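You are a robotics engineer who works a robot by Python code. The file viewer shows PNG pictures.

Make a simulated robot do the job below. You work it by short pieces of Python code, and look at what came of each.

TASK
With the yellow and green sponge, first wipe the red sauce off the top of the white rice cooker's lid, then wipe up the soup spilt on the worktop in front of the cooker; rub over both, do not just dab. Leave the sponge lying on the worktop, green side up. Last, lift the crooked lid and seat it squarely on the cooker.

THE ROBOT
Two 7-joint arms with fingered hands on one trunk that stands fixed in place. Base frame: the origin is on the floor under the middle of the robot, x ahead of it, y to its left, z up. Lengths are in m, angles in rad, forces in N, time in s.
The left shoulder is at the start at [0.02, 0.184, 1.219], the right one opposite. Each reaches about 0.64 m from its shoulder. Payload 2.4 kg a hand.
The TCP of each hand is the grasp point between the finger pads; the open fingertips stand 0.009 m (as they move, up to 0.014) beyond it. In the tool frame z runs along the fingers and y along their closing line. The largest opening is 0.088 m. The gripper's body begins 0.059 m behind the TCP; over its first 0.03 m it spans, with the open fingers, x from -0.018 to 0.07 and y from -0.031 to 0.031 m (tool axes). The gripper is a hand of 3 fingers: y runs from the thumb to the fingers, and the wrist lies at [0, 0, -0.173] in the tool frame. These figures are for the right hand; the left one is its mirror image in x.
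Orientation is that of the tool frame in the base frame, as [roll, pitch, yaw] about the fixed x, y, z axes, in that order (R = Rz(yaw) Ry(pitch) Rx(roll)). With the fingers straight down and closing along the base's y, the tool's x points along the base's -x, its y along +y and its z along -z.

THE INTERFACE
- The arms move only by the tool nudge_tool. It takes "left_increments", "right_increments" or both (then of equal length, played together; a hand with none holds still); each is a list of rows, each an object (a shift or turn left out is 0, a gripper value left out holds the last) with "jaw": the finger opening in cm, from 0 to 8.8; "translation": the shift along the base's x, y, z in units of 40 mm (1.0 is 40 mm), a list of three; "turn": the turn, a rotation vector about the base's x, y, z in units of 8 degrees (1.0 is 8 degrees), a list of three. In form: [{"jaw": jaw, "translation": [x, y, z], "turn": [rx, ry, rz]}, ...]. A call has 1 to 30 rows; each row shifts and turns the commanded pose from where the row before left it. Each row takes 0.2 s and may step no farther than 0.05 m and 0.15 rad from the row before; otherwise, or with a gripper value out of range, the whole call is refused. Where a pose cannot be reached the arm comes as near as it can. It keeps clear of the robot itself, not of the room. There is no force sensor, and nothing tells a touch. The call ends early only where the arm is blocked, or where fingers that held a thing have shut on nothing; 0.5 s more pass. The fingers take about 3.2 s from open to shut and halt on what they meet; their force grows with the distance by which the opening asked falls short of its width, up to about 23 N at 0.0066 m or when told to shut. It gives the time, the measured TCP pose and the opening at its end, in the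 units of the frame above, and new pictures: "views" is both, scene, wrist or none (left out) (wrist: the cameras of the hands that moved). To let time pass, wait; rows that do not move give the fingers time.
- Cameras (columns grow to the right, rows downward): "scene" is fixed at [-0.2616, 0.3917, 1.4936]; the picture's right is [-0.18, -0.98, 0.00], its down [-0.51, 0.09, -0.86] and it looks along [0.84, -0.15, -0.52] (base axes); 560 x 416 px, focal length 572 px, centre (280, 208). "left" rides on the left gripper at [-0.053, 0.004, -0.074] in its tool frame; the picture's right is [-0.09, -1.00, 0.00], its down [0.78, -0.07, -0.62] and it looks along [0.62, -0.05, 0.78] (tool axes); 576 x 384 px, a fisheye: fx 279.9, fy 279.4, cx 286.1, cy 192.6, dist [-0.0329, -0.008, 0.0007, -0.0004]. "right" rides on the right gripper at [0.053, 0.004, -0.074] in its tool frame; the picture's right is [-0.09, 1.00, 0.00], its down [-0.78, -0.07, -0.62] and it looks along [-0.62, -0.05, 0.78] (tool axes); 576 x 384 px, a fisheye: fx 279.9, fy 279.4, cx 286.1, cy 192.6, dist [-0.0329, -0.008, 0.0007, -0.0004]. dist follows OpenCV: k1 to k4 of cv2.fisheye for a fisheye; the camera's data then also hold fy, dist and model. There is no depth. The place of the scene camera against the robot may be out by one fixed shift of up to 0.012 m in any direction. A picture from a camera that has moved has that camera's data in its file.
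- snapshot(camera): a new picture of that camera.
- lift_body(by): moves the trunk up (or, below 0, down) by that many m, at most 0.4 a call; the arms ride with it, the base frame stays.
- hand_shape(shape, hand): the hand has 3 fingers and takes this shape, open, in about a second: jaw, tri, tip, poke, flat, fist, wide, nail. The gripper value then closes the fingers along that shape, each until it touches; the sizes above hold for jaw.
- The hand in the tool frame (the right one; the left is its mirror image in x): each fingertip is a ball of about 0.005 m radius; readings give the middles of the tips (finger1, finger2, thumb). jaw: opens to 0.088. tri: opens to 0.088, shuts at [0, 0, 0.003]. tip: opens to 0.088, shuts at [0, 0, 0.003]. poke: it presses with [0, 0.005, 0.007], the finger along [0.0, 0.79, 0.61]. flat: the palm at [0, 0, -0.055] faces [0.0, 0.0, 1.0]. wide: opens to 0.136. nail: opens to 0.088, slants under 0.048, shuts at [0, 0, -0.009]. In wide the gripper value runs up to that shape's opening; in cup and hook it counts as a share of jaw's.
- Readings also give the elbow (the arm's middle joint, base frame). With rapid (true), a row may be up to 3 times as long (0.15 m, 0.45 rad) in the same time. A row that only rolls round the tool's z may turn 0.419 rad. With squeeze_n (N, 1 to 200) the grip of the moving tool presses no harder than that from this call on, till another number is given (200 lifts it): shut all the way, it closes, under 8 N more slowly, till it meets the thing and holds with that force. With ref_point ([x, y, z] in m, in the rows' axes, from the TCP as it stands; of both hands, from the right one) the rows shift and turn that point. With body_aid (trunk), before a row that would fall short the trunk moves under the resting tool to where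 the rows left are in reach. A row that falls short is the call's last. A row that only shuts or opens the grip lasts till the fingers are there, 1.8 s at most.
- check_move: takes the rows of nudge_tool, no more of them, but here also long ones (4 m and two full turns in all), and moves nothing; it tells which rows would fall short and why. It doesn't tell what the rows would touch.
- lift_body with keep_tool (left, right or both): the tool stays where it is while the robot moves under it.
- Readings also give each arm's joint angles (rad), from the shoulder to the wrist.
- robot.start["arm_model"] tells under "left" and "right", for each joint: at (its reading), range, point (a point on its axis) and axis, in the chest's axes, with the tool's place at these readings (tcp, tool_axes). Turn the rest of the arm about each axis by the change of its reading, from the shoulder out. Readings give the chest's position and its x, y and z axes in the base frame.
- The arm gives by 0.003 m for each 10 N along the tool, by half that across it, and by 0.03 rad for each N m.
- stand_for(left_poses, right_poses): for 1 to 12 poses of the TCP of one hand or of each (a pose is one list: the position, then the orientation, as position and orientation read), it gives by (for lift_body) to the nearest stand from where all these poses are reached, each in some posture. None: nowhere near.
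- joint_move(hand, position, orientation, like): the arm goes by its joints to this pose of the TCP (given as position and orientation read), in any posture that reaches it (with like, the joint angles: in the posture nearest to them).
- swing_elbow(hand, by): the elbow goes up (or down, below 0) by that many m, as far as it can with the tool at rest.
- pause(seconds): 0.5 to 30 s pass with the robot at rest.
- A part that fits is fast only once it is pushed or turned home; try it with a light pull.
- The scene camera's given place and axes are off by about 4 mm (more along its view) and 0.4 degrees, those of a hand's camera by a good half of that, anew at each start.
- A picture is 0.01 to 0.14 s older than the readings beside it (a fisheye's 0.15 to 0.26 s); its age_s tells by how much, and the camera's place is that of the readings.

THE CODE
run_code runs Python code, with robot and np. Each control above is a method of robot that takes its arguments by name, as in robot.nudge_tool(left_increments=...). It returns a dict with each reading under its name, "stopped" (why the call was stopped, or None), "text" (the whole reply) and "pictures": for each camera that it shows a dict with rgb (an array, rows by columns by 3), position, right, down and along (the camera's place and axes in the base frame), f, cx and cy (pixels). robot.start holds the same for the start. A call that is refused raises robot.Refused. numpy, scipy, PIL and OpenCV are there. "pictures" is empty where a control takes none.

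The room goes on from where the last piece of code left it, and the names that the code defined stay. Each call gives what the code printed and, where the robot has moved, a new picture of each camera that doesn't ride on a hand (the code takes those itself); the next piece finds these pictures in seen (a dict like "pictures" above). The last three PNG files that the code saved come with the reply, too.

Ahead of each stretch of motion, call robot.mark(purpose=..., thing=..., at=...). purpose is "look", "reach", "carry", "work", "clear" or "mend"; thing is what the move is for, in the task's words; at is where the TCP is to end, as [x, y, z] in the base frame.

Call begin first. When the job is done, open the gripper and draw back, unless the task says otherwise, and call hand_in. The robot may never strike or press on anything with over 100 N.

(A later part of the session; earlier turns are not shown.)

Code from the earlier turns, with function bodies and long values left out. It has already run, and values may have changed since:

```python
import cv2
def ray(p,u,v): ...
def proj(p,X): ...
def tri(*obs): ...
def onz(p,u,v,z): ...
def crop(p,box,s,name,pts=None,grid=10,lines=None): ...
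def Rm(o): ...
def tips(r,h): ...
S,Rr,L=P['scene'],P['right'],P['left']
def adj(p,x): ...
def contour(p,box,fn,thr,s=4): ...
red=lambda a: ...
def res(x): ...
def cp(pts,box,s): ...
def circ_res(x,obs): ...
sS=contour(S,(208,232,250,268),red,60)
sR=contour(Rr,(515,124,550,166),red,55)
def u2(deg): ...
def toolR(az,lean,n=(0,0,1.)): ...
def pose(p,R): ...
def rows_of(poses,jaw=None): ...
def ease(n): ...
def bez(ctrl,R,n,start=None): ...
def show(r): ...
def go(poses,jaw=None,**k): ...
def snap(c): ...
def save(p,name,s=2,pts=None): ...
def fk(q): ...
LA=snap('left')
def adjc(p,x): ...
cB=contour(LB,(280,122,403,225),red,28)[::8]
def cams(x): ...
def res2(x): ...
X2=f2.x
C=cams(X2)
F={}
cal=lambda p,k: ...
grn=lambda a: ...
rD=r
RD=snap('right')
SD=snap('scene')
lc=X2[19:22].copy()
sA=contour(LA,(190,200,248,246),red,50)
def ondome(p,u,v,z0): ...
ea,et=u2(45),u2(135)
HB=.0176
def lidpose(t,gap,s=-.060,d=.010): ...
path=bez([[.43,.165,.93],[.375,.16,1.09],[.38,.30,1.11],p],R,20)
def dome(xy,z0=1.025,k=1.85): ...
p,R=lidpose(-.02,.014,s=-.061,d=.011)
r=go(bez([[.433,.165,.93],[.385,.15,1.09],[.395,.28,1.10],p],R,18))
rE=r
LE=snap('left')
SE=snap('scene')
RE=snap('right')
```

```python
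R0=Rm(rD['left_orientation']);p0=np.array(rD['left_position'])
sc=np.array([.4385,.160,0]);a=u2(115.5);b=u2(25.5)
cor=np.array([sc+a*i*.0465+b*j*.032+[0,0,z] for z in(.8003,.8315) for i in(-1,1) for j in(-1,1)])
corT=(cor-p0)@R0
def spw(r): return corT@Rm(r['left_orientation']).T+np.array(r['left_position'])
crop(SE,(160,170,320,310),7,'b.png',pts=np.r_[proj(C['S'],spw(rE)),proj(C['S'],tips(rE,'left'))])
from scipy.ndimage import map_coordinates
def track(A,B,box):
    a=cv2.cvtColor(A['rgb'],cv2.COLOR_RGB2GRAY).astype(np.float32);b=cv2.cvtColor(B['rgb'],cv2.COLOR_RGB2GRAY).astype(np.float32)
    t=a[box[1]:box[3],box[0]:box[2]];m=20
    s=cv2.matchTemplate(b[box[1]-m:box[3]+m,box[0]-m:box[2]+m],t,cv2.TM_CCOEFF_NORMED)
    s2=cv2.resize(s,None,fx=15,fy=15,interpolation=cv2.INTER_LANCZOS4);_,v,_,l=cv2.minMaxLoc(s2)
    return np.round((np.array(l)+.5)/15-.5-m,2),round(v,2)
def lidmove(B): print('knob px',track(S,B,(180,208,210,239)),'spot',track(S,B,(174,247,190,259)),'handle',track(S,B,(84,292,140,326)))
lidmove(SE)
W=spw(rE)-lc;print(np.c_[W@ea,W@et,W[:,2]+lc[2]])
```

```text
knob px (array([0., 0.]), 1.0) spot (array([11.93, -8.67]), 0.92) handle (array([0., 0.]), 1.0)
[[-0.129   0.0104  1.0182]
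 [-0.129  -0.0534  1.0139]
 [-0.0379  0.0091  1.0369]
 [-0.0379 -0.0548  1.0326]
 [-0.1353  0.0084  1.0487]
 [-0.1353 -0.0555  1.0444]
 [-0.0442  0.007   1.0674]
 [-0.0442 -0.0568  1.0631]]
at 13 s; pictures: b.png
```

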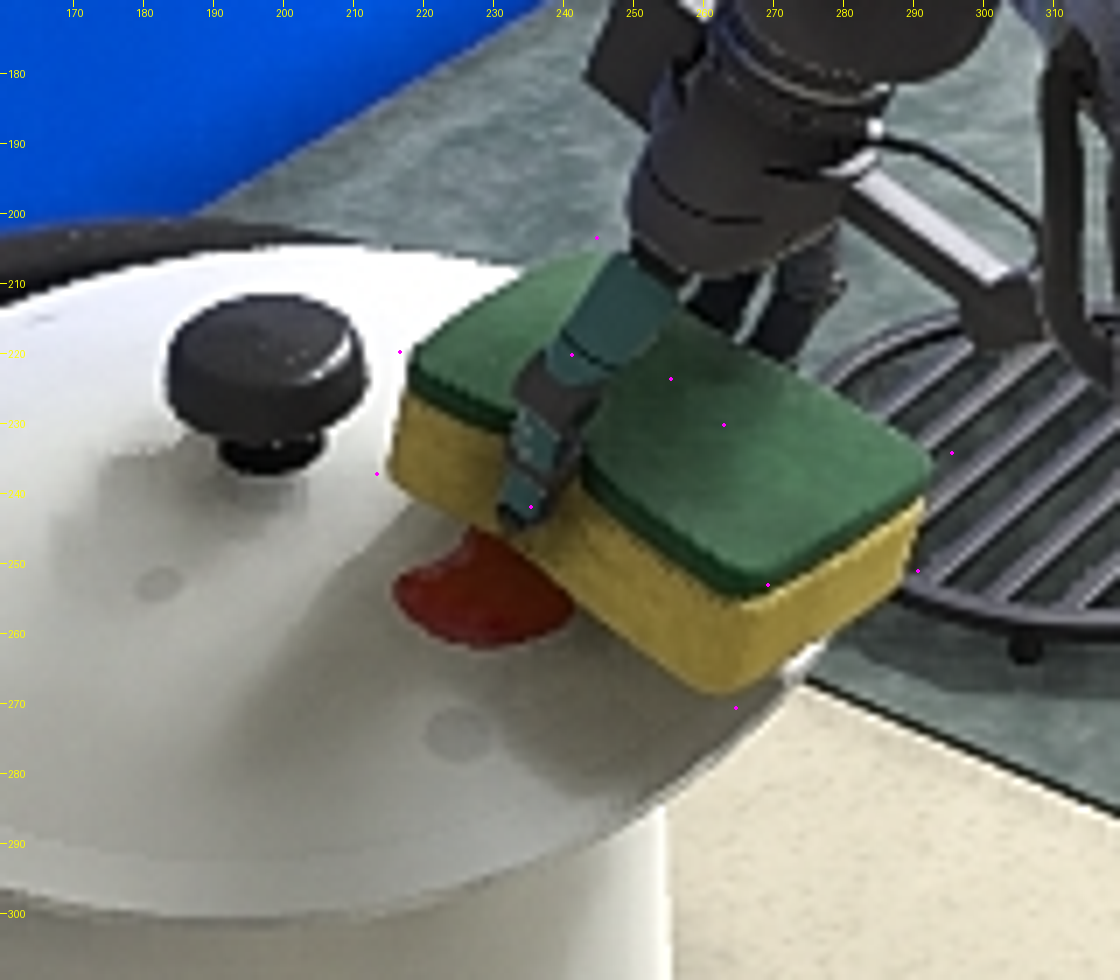

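```python
def lp(t,g,s=-.061,d=.009): return lidpose(t,g,s=s,d=d)
def stroke(t0,t1,g0,g1,n,**k):
    return [lp(t0+(t1-t0)*e,g0+(g1-g0)*min(1,2*e),**k) for e in (1-np.cos(np.pi*np.arange(1,n+1)/n))/2]
path=[lp(-.02,.008,d=.01),lp(-.02,.003),lp(-.02,.0005)]+stroke(-.02,.024,.0005,0,5)+stroke(.024,-.028,0,0,6)
robot.mark(purpose='work',thing='wipe the red sauce off the lid',at=[float(v) for v in path[-1][0]])
r=go(path)
Sn=snap('scene');Ln=snap('left');lidmove(Sn);crop(Sn,(100,170,320,320),5,'b.png');save(Ln,'a.png')
```

```text
t 16.6 stopped None pos [0.424, 0.3085, 1.0321] err [ 0.0014 -0.      0.0002] rot err [-0.0018 -0.0004  0.0033] open 0.0434 
 tips [[-0.008, 0.0248, 0.0043], [0.0073, 0.0248, 0.004], [-0.0003, -0.0312, 0.0032]] q [2.571, 0.154, -0.066, 1.208, -0.436, -1.122, -0.806] elbow [0.1695, 0.2264, 1.2159] chest [0.0002, 0.0002, 1.0284]
knob px (array([0., 0.]), 1.0) spot (array([11.8 , -8.67]), 0.91) handle (array([0., 0.]), 1.0)
at 18 s; pictures: scene, b.png, a.png
```

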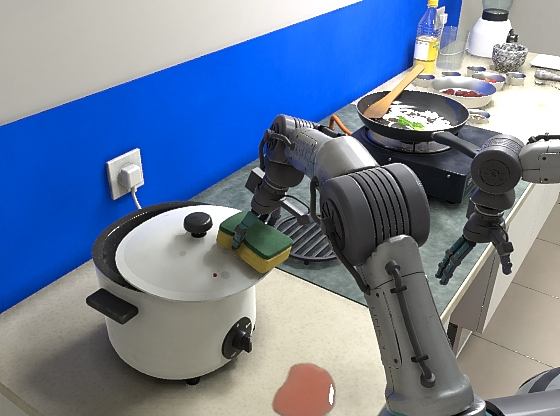

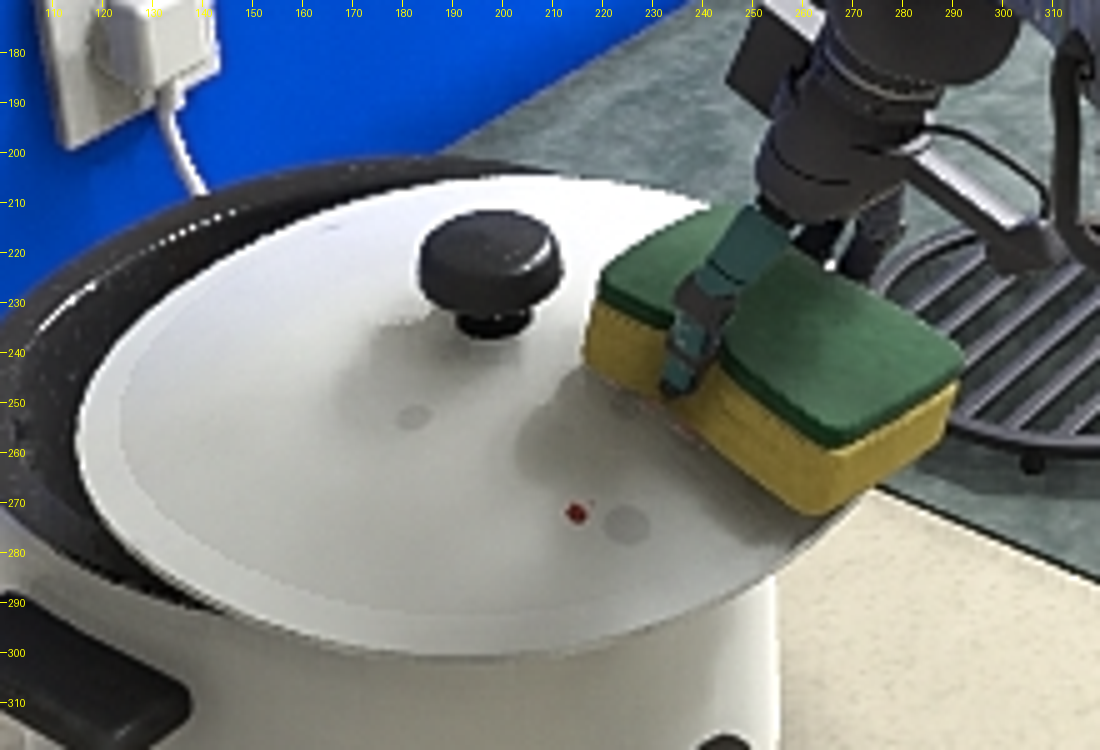

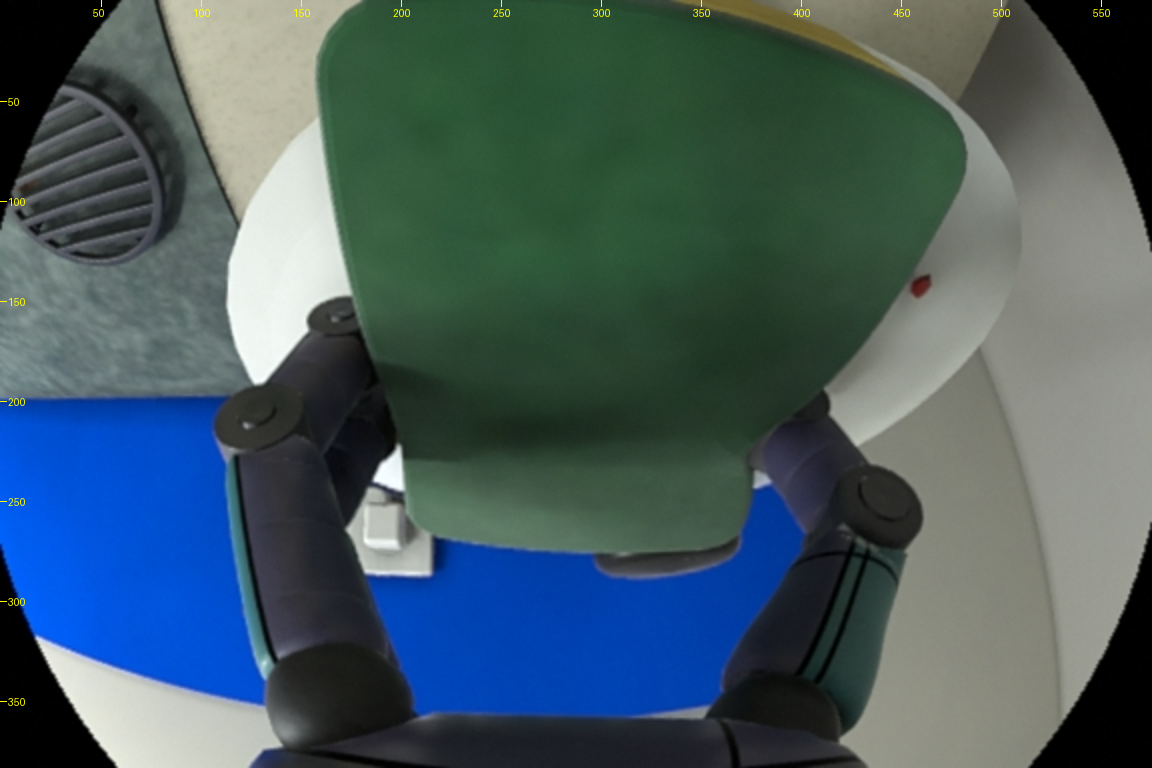

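```python
def st(p,u,v): D=ondome(p,u,v,1.025)-lc;return np.array([D@ea,D@et])
print(st(C['S'],214.7,272.2),st(cal(Ln,'L'),459.7,142.5),tri((C['S'],214.7,272.2),(cal(Ln,'L'),459.7,142.5)))
X,_=tri((C['S'],214.7,272.2),(cal(Ln,'L'),459.7,142.5));print(dome(X))
def avg(c,n=6):
    ps=[snap(c) for i in range(n)];q=dict(ps[0]);q['rgb']=np.mean([p['rgb'] for p in ps],0).round().astype(np.uint8);return q
Sa=avg('scene');crop(Sa,(195,225,275,290),13,'a.png')
print(track(LE,Ln,(195,250,230,280)),track(LE,Ln,(440,40,485,80)))
```

```text
[-0.0701  0.0463] [-0.0717  0.0528] (array([0.3668, 0.364 , 1.0139]), [0.0013, 0.0013])
1.0104868404232459
(array([2.13, 3.07]), 0.93) (array([-8.27, -5.53]), 0.47)
at 18 s; pictures: a.png
```

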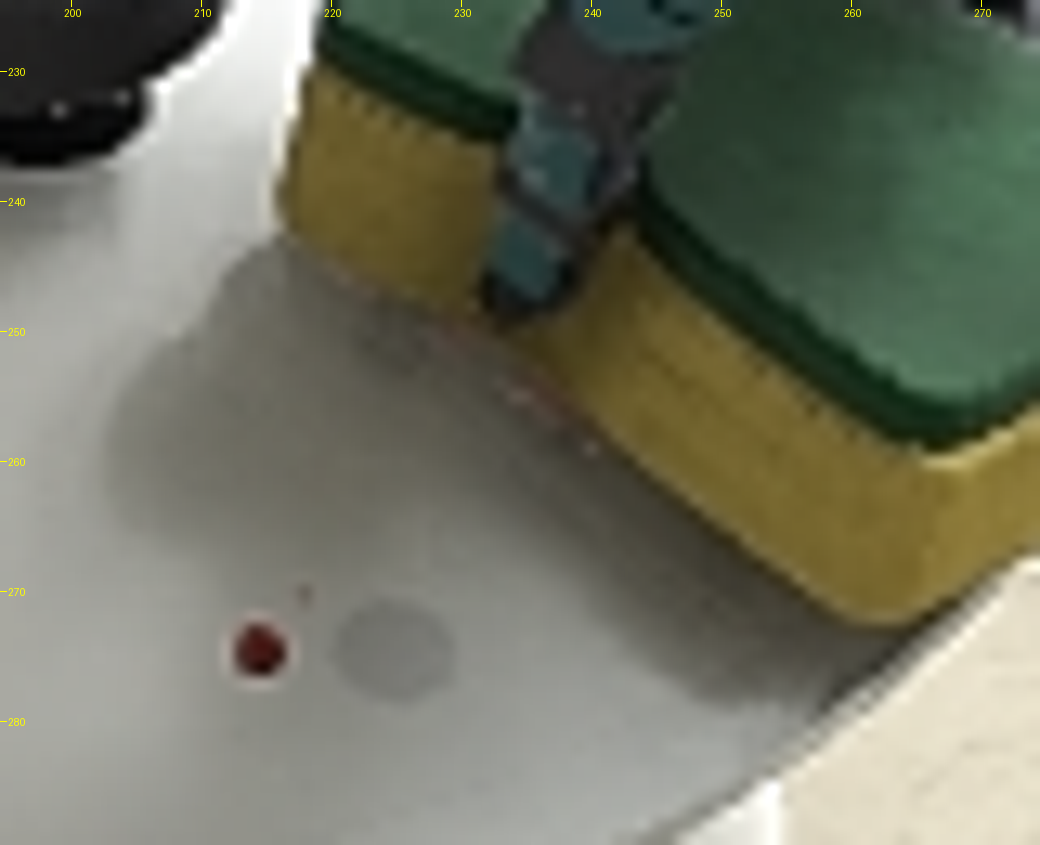

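```python
path=[lp(-.024,-.001),lp(-.016,-.001),lp(-.006,-.001),lp(.004,-.001),lp(.014,.001,s=-.063),lp(.026,.006,s=-.067),lp(.040,.007,s=-.072),lp(.050,.005,s=-.075),lp(.053,.001,s=-.076),lp(.052,-.001,s=-.076),lp(.049,-.001,s=-.075),lp(.045,-.001,s=-.074)]
robot.mark(purpose='work',thing='wipe the red sauce off the lid',at=[float(v) for v in path[-1][0]])
r=go(path,views='both')
Sn=r['pictures']['scene'];Ln=r['pictures']['left'];lidmove(Sn);crop(Sn,(100,170,320,320),5,'b.png');save(Ln,'a.png')
```

```text
t 20.7 stopped None pos [0.3591, 0.3524, 1.0238] err [ 0.0002 -0.0009 -0.001 ] rot err [-0.0011 -0.002   0.0043] open 0.0434 
 tips [[-0.0082, 0.0239, 0.0042], [0.0073, 0.0248, 0.004], [-0.0003, -0.0312, 0.0032]] q [2.909, 0.183, -0.391, 1.731, -0.133, -0.675, -1.105] elbow [0.0987, 0.2355, 1.252] chest [-0.0, 0.0003, 1.0282]
knob px (array([0., 0.]), 1.0) spot (array([0.07, 0.  ]), 0.99) handle (array([0., 0.]), 1.0)
at 21 s; pictures: scene, b.png, a.png
```

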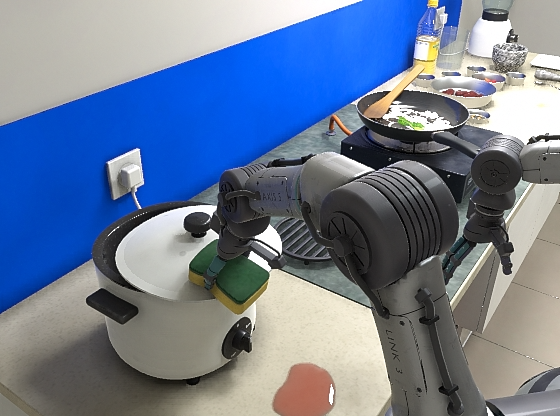

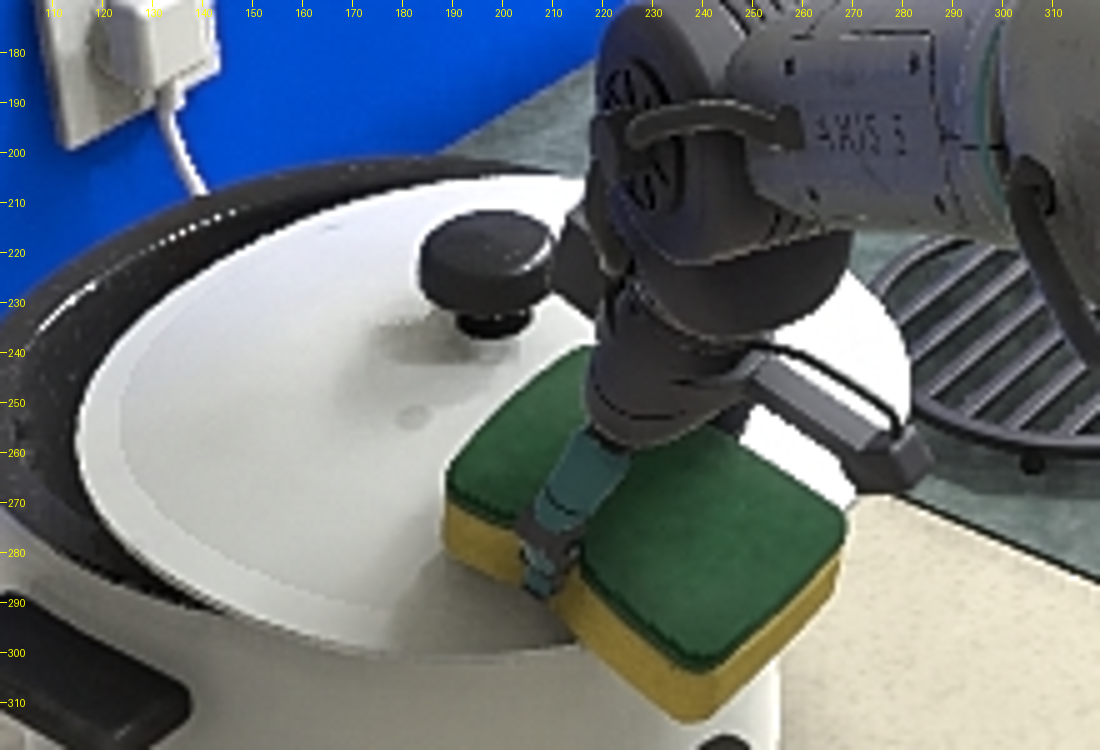

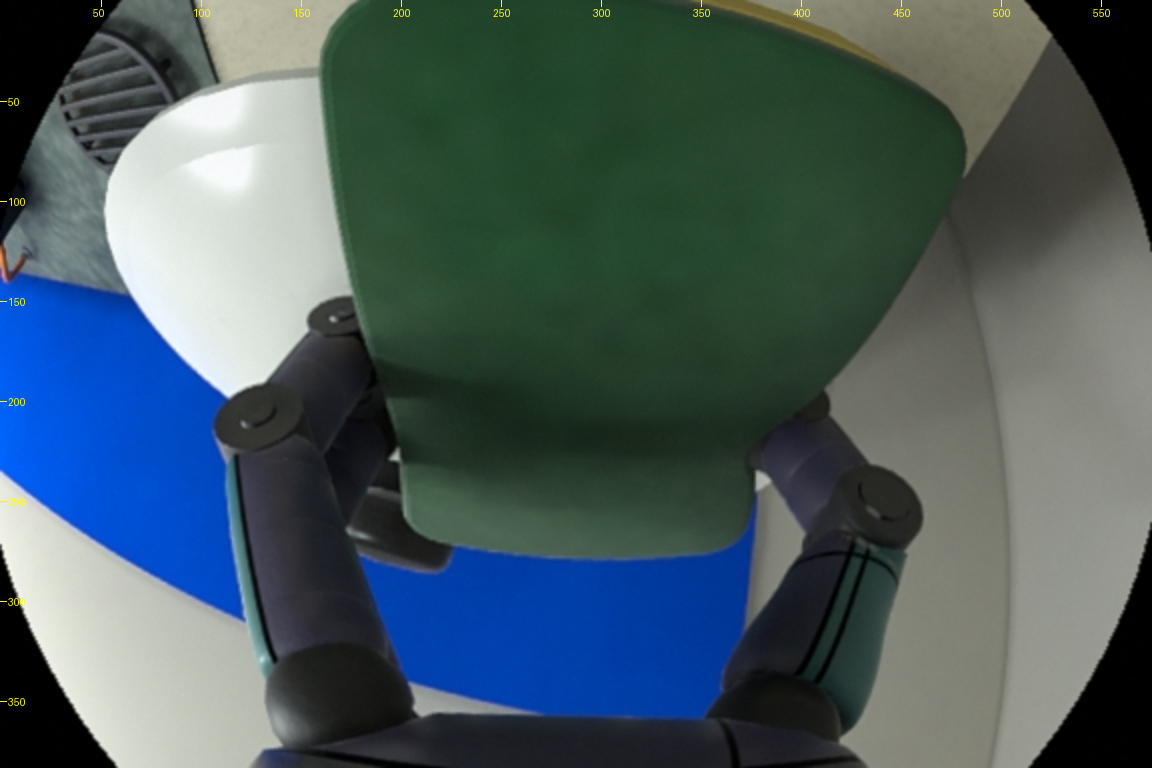

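```python
path=[lp(.040,-.0015,s=-.072),lp(.031,-.002,s=-.069),lp(.021,-.002,s=-.066),lp(.010,-.002,s=-.063),lp(-.001,-.002),lp(-.011,-.002),lp(-.019,-.002),lp(-.023,-.002)]+stroke(-.023,.02,-.002,-.002,7)+stroke(.02,-.036,-.002,-.0025,9)
robot.mark(purpose='work',thing='wipe the red sauce off the lid',at=[float(v) for v in path[-1][0]])
r=go(path,views='both')
Sn=r['pictures']['scene'];Ln=r['pictures']['left'];lidmove(Sn);crop(Sn,(100,170,320,320),5,'b.png');save(Ln,'a.png')
```

```text
t 26.9 stopped None pos [0.4296, 0.3041, 1.0284] err [ 0.0009  0.0009 -0.0001] rot err [0.0038 0.0049 0.0024] open 0.0434 
 tips [[-0.0082, 0.0239, 0.0042], [0.0073, 0.0248, 0.004], [-0.0003, -0.0312, 0.0032]] q [2.499, -0.014, -0.293, 1.155, -0.14, -1.114, -0.967] elbow [0.1846, 0.1896, 1.2044] chest [0.0001, 0.0001, 1.0282]
knob px (array([0., 0.]), 1.0) spot (array([12.27, -8.73]), 0.9) handle (array([0., 0.]), 1.0)
at 27 s; pictures: scene, b.png, a.png
```

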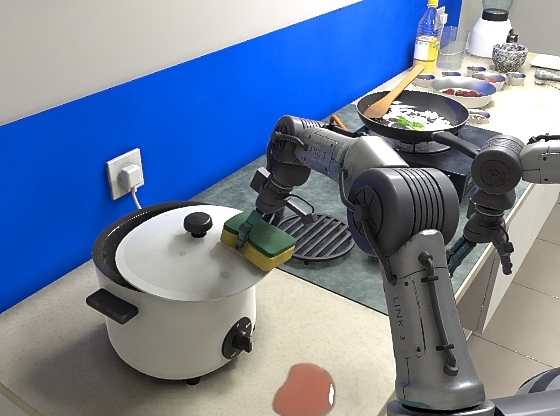

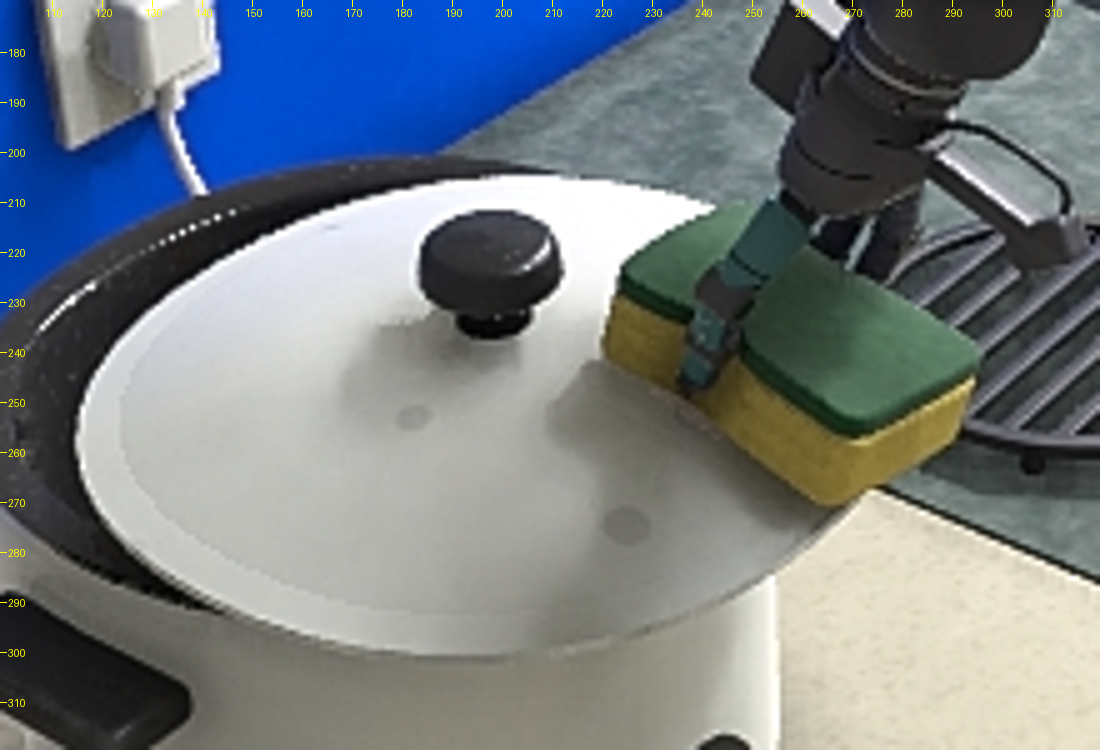

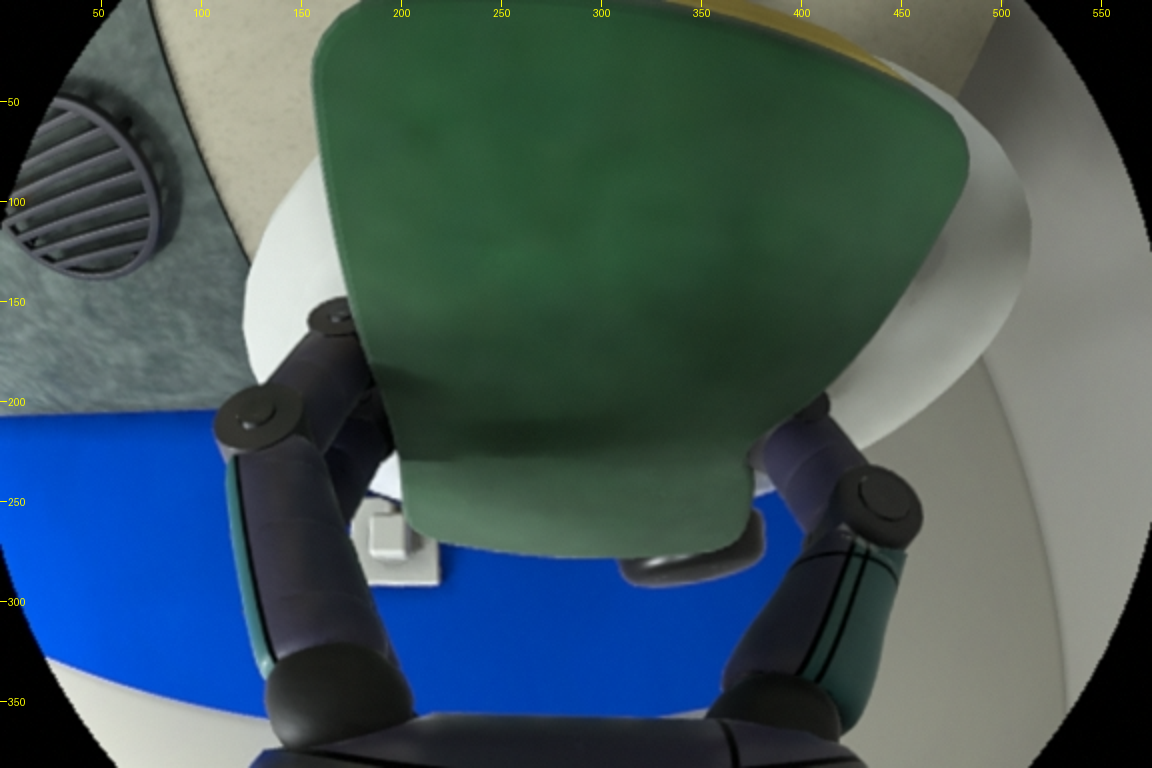

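```python
Sa=avg('scene');crop(Sa,(195,225,275,290),13,'a.png')
def redmap(p,box,s,name,gain=10):
    a=p['rgb'].astype(float);q={'rgb':np.clip(128+gain*(a[...,0]-a[...,1]),0,255).astype(np.uint8)[...,None].repeat(3,2)};crop(q,box,s,name)
redmap(Sa,(195,225,275,290),13,'b.png')
```

```text
at 27 s; pictures: a.png, b.png
```

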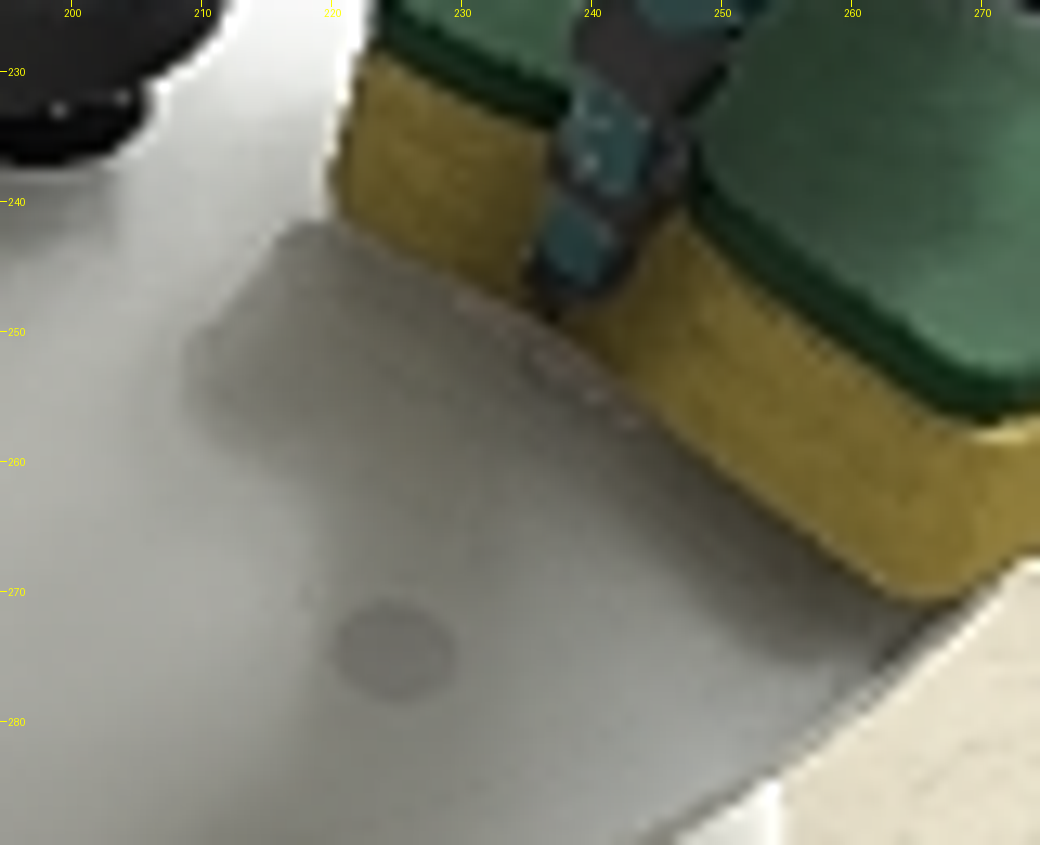

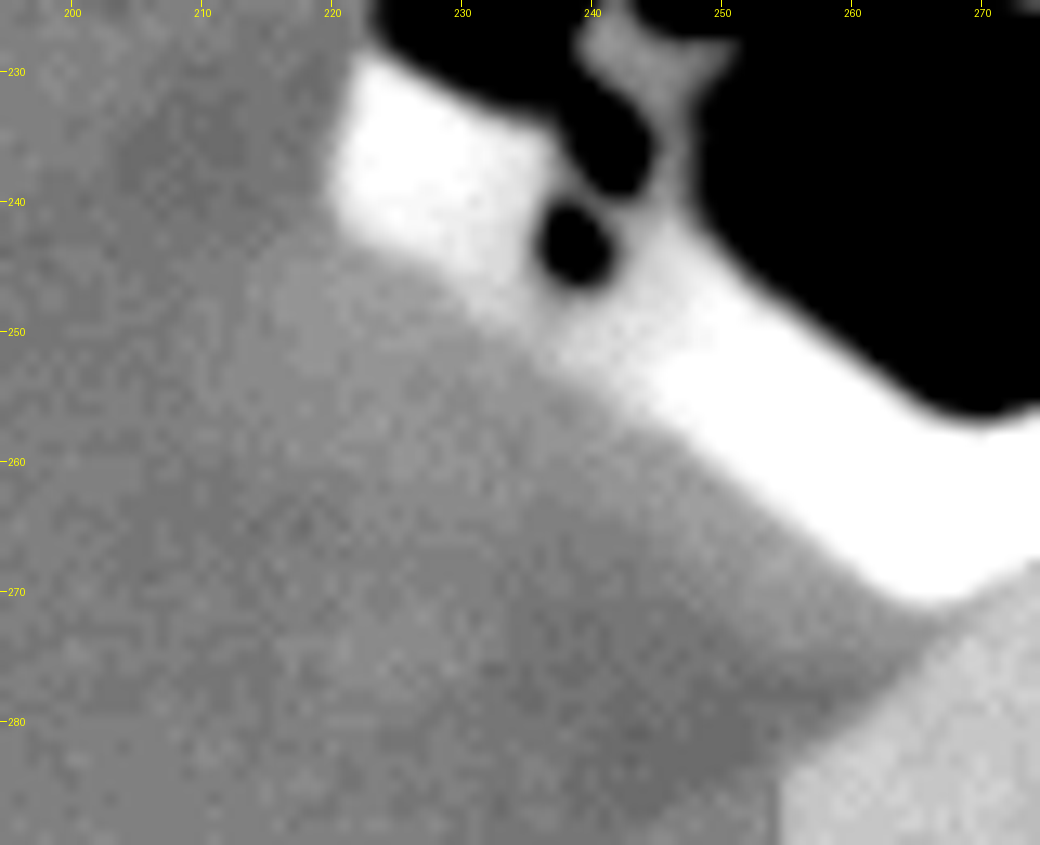

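```python
Rw=toolR(45,10)
robot.mark(purpose='carry',thing='sponge to the spilt soup',at=[.375,.21,1.01])
r=go(bez([[.425,.29,1.065],[.39,.225,1.06],[.375,.21,1.01]],Rw,8))
Sa=avg('scene');Ln=snap('left');lidmove(Sa);crop(Sa,(170,195,290,300),9,'a.png');redmap(Sa,(170,195,290,300),9,'b.png');save(Ln,'c.png')
```

```text
t 28.9 stopped None pos [0.3755, 0.2094, 1.0093] err [ 0.0005 -0.0006 -0.0007] rot err [-0.005  0.    -0.003] open 0.0434 
 tips [[-0.0082, 0.0239, 0.0042], [0.0073, 0.0248, 0.004], [-0.0003, -0.0312, 0.0032]] q [2.723, -0.096, -0.124, 1.539, 0.028, -1.065, -0.866] elbow [0.1411, 0.1663, 1.2384] chest [0.0002, 0.0002, 1.0282]
knob px (array([0., 0.]), 1.0) spot (array([0., 0.]), 1.0) handle (array([0., 0.]), 1.0)
at 29 s; pictures: scene, a.png, b.png, c.png
```

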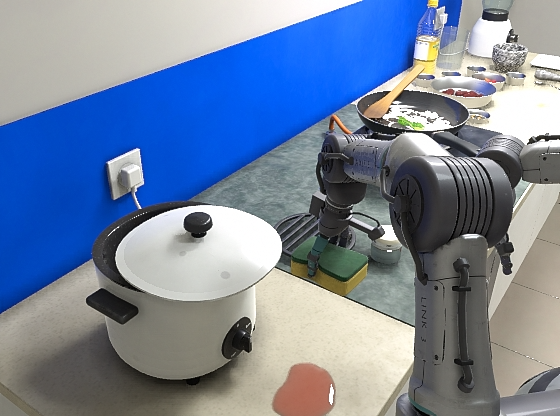

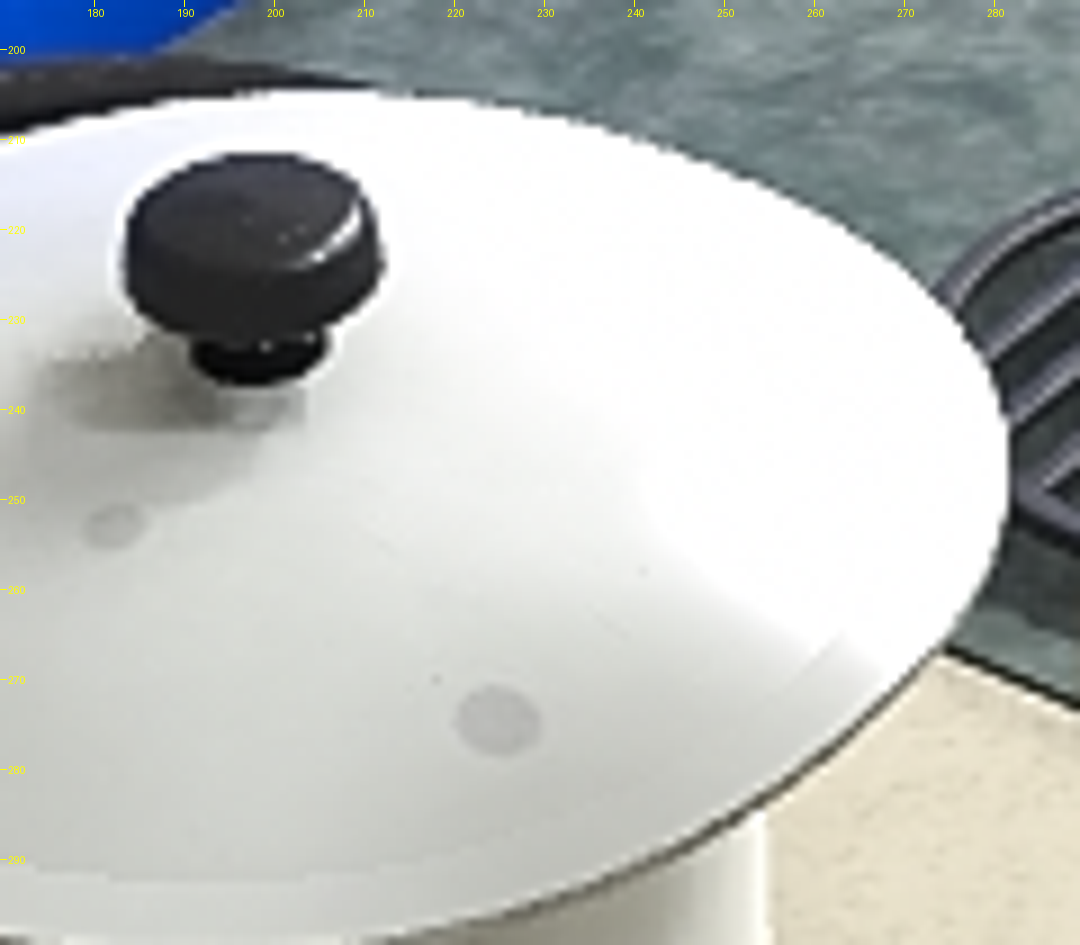

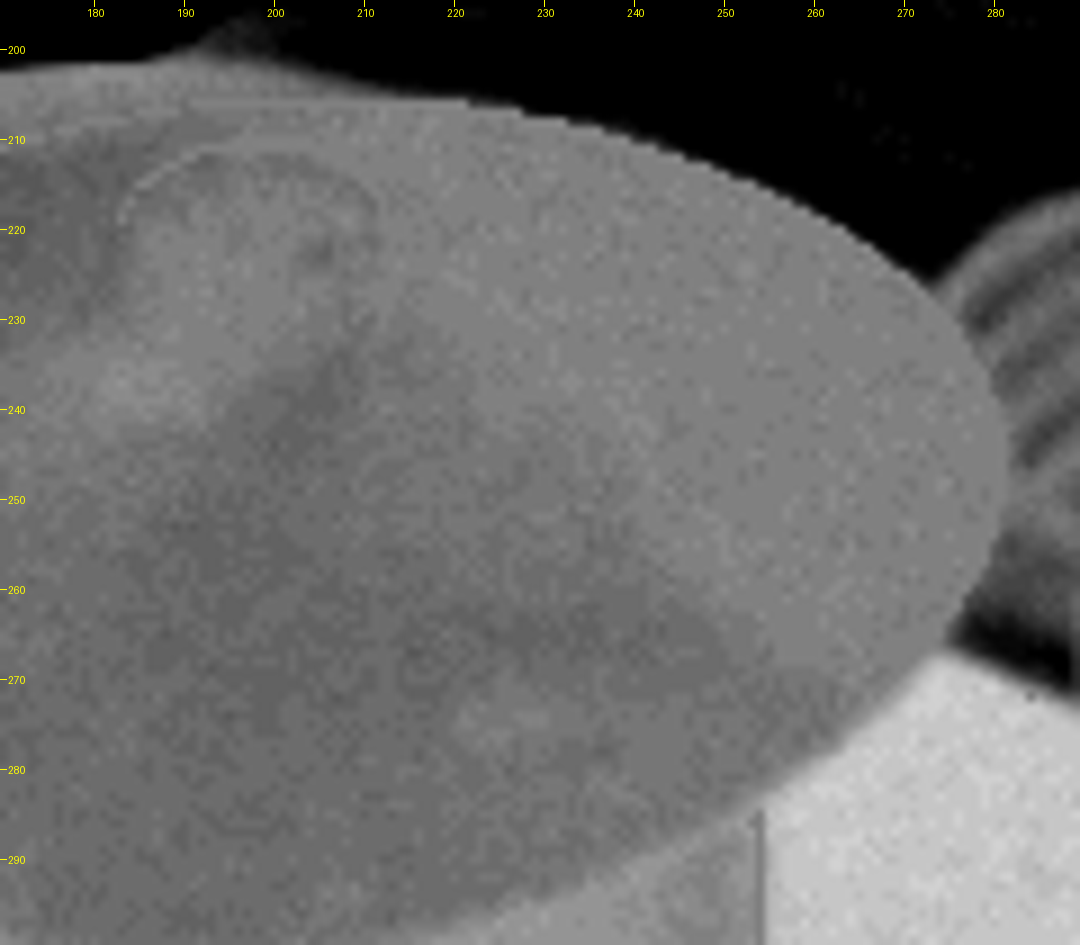

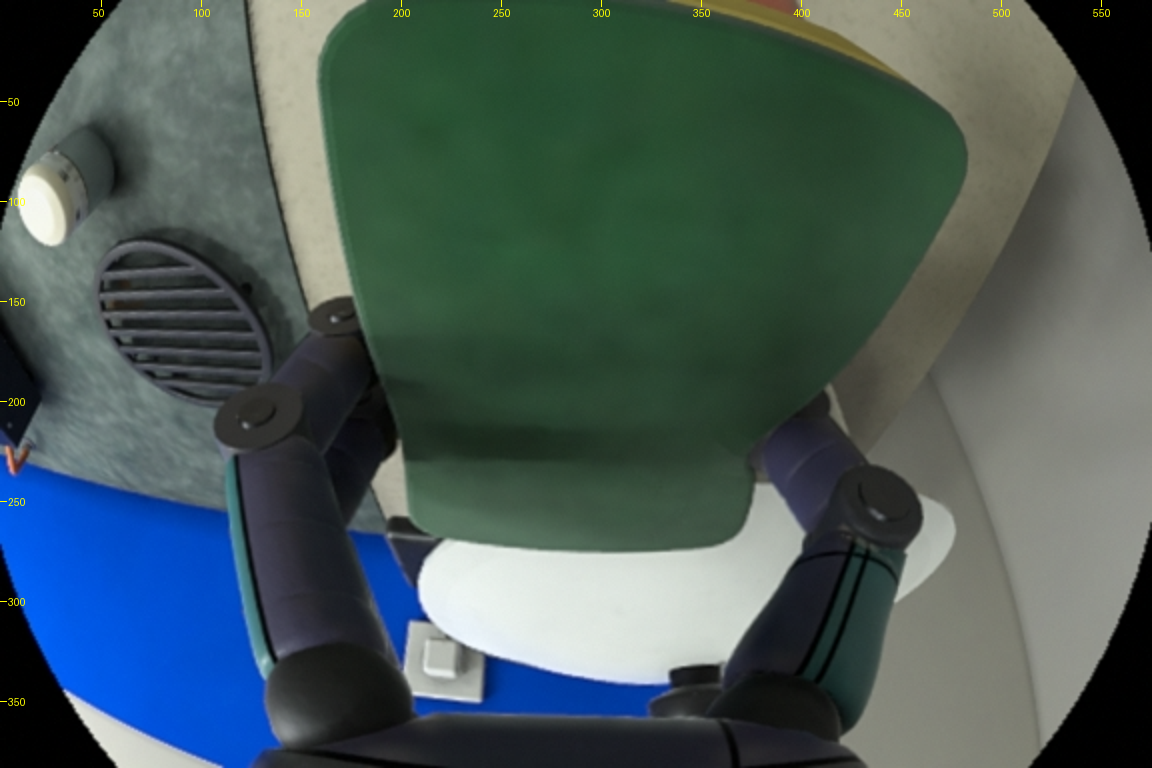

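```python
ZT=.8003
sp=np.array([onz(C['LB'],u,v,ZT) for u,v in cB]);print((sp@ea).min(),(sp@ea).max(),(sp@et).min(),(sp@et).max())
def wp(s,t,g): return ea*s+et*t+np.array([0,0,ZT+HB+g]),Rw
p1=wp(.412,-.108,.002)[0]
down=bez([wp(.405,-.115,.1)[0],p1],Rw,10)
rub=[wp(.413,-.107,-.002)]+[wp(.413+.004*np.sin(np.pi*e),-.107+.10*e,-.003) for e in ease(18)]
print(robot.check_move(left_increments=rows_of(down+rub))['text'])
robot.mark(purpose='carry',thing='sponge to the spilt soup',at=[float(v) for v in p1])
r=go(down)
if r['stopped'] is None:
    robot.mark(purpose='work',thing='wipe up the soup on the worktop',at=[float(v) for v in rub[-1][0]])
    r=go(rub)
Sn=snap('scene');Ln=snap('left');Rn=snap('right');lidmove(Sn);save(Ln,'a.png');crop(Rn,(400,0,576,170),6,'b.png')
```

```text
0.3547754031777301 0.446540927572102 -0.1161387097263646 -0.0052690038874016855
every row is in reach
left fingertips at the last pose, as now bent (base frame): [[0.309, 0.265, 0.809], [0.321, 0.276, 0.812], [0.275, 0.31, 0.812]]
t 31.3 stopped None pos [0.3684, 0.2135, 0.8187] err [ 0.0007 -0.0015 -0.0012] rot err [-0.0036 -0.0014 -0.003 ] open 0.0434 
 tips [[-0.0082, 0.0239, 0.0042], [0.0073, 0.0248, 0.004], [-0.0003, -0.0312, 0.0032]] q [2.293, -0.079, -0.106, 1.785, 0.028, -0.389, -0.815] elbow [0.2169, 0.1693, 1.1668] chest [0.0002, 0.0001, 1.0282]
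t 35.5 stopped None pos [0.2985, 0.2867, 0.8148] err [ 0.0015 -0.0004 -0.0001] rot err [-0.0036 -0.0014 -0.003 ] open 0.0434 
 tips [[-0.0077, 0.0247, 0.0044], [0.0081, 0.0249, 0.0043], [0.0002, -0.0314, 0.0027]] q [2.417, 0.15, -0.265, 2.11, -0.106, -0.143, -0.976] elbow [0.1952, 0.2288, 1.1901] chest [0.0002, 0.0001, 1.0282]
knob px (array([0., 0.]), 1.0) spot (array([0., 0.]), 1.0) handle (array([0., 0.]), 1.0)
at 35 s; pictures: scene, a.png, b.png
```

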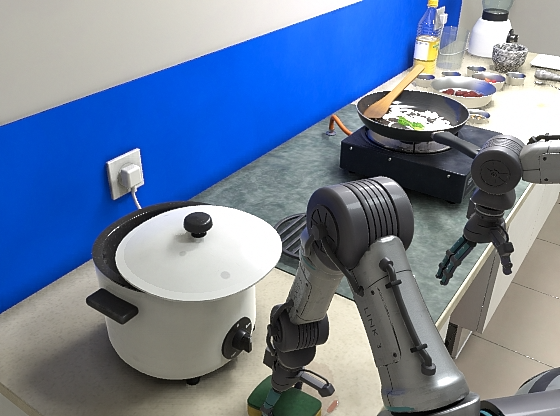

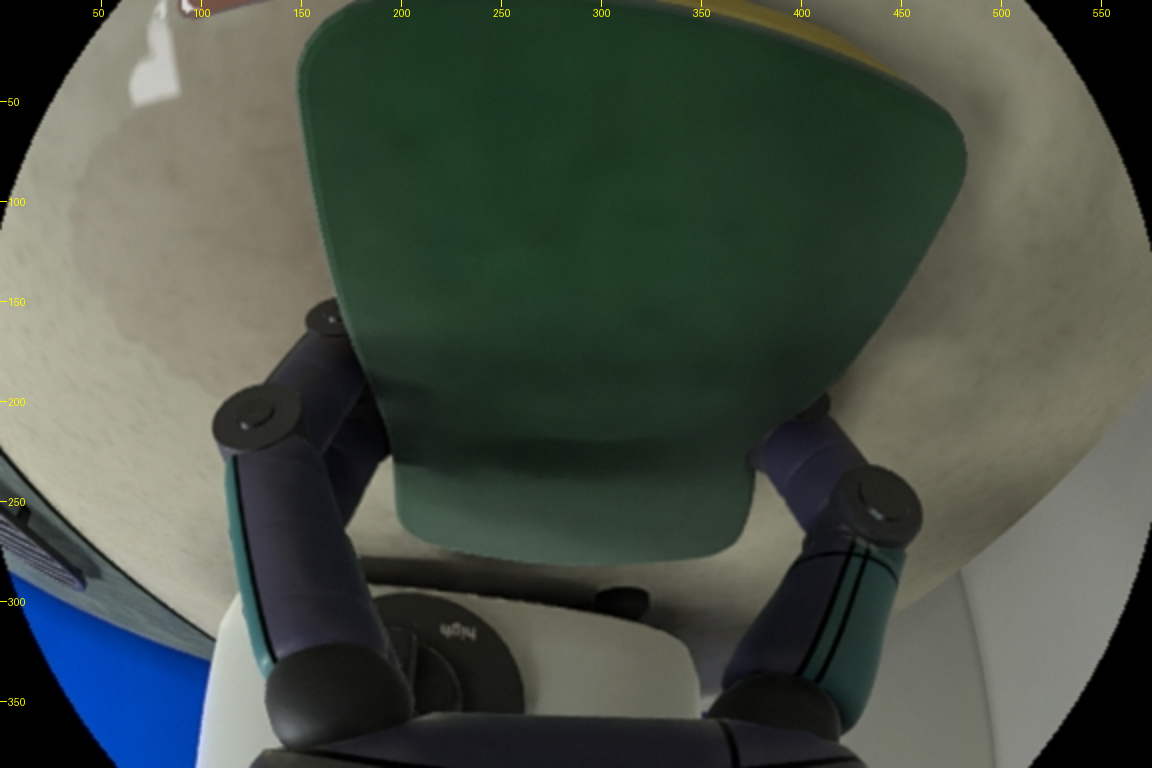

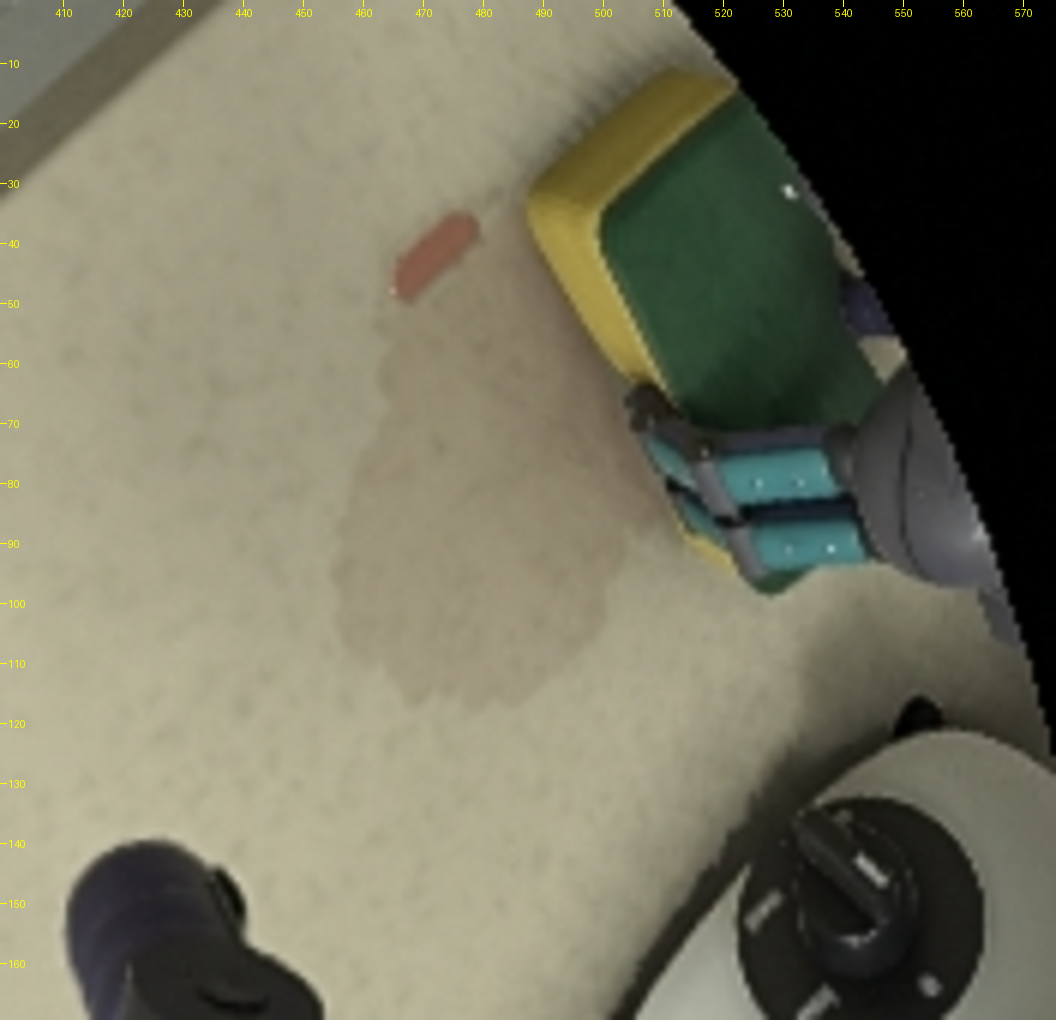

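```python
N=29
rub=[]
for i in range(1,N+1):
    ph=3*np.pi*i/N
    t=-.062+.056*np.cos(ph)-.008*(i/N)**3
    s=.405-.014*np.tanh(2*np.sin(ph))+.006*np.exp(-i/1.5)
    rub.append(wp(s,t,-.0035))
print(robot.check_move(left_increments=rows_of(rub))['text'])
robot.mark(purpose='work',thing='wipe up the soup on the worktop',at=[float(v) for v in rub[-1][0]])
r=go(rub)
Sn=snap('scene');Ln=snap('left');Rn=avg('right',4);lidmove(Sn);save(Ln,'a.png');crop(Rn,(400,0,576,170),6,'b.png')
```

```text
every row is in reach
left fingertips at the last pose, as now bent (base frame): [[0.389, 0.174, 0.809], [0.4, 0.185, 0.812], [0.354, 0.219, 0.811]]
t 41.6 stopped None pos [0.376, 0.196, 0.8154] err [ 0.0005 -0.0013  0.001 ] rot err [-0.005  0.    -0.003] open 0.0434 
 tips [[-0.0083, 0.0247, 0.0042], [0.0081, 0.0234, 0.0038], [0.0001, -0.0316, 0.0026]] q [2.265, -0.14, -0.094, 1.737, 0.084, -0.417, -0.808] elbow [0.2169, 0.1547, 1.1605] chest [-0.0012, 0.0005, 1.0285]
knob px (array([0., 0.]), 1.0) spot (array([0., 0.]), 1.0) handle (array([0., 0.]), 1.0)
at 42 s; pictures: scene, a.png, b.png
```

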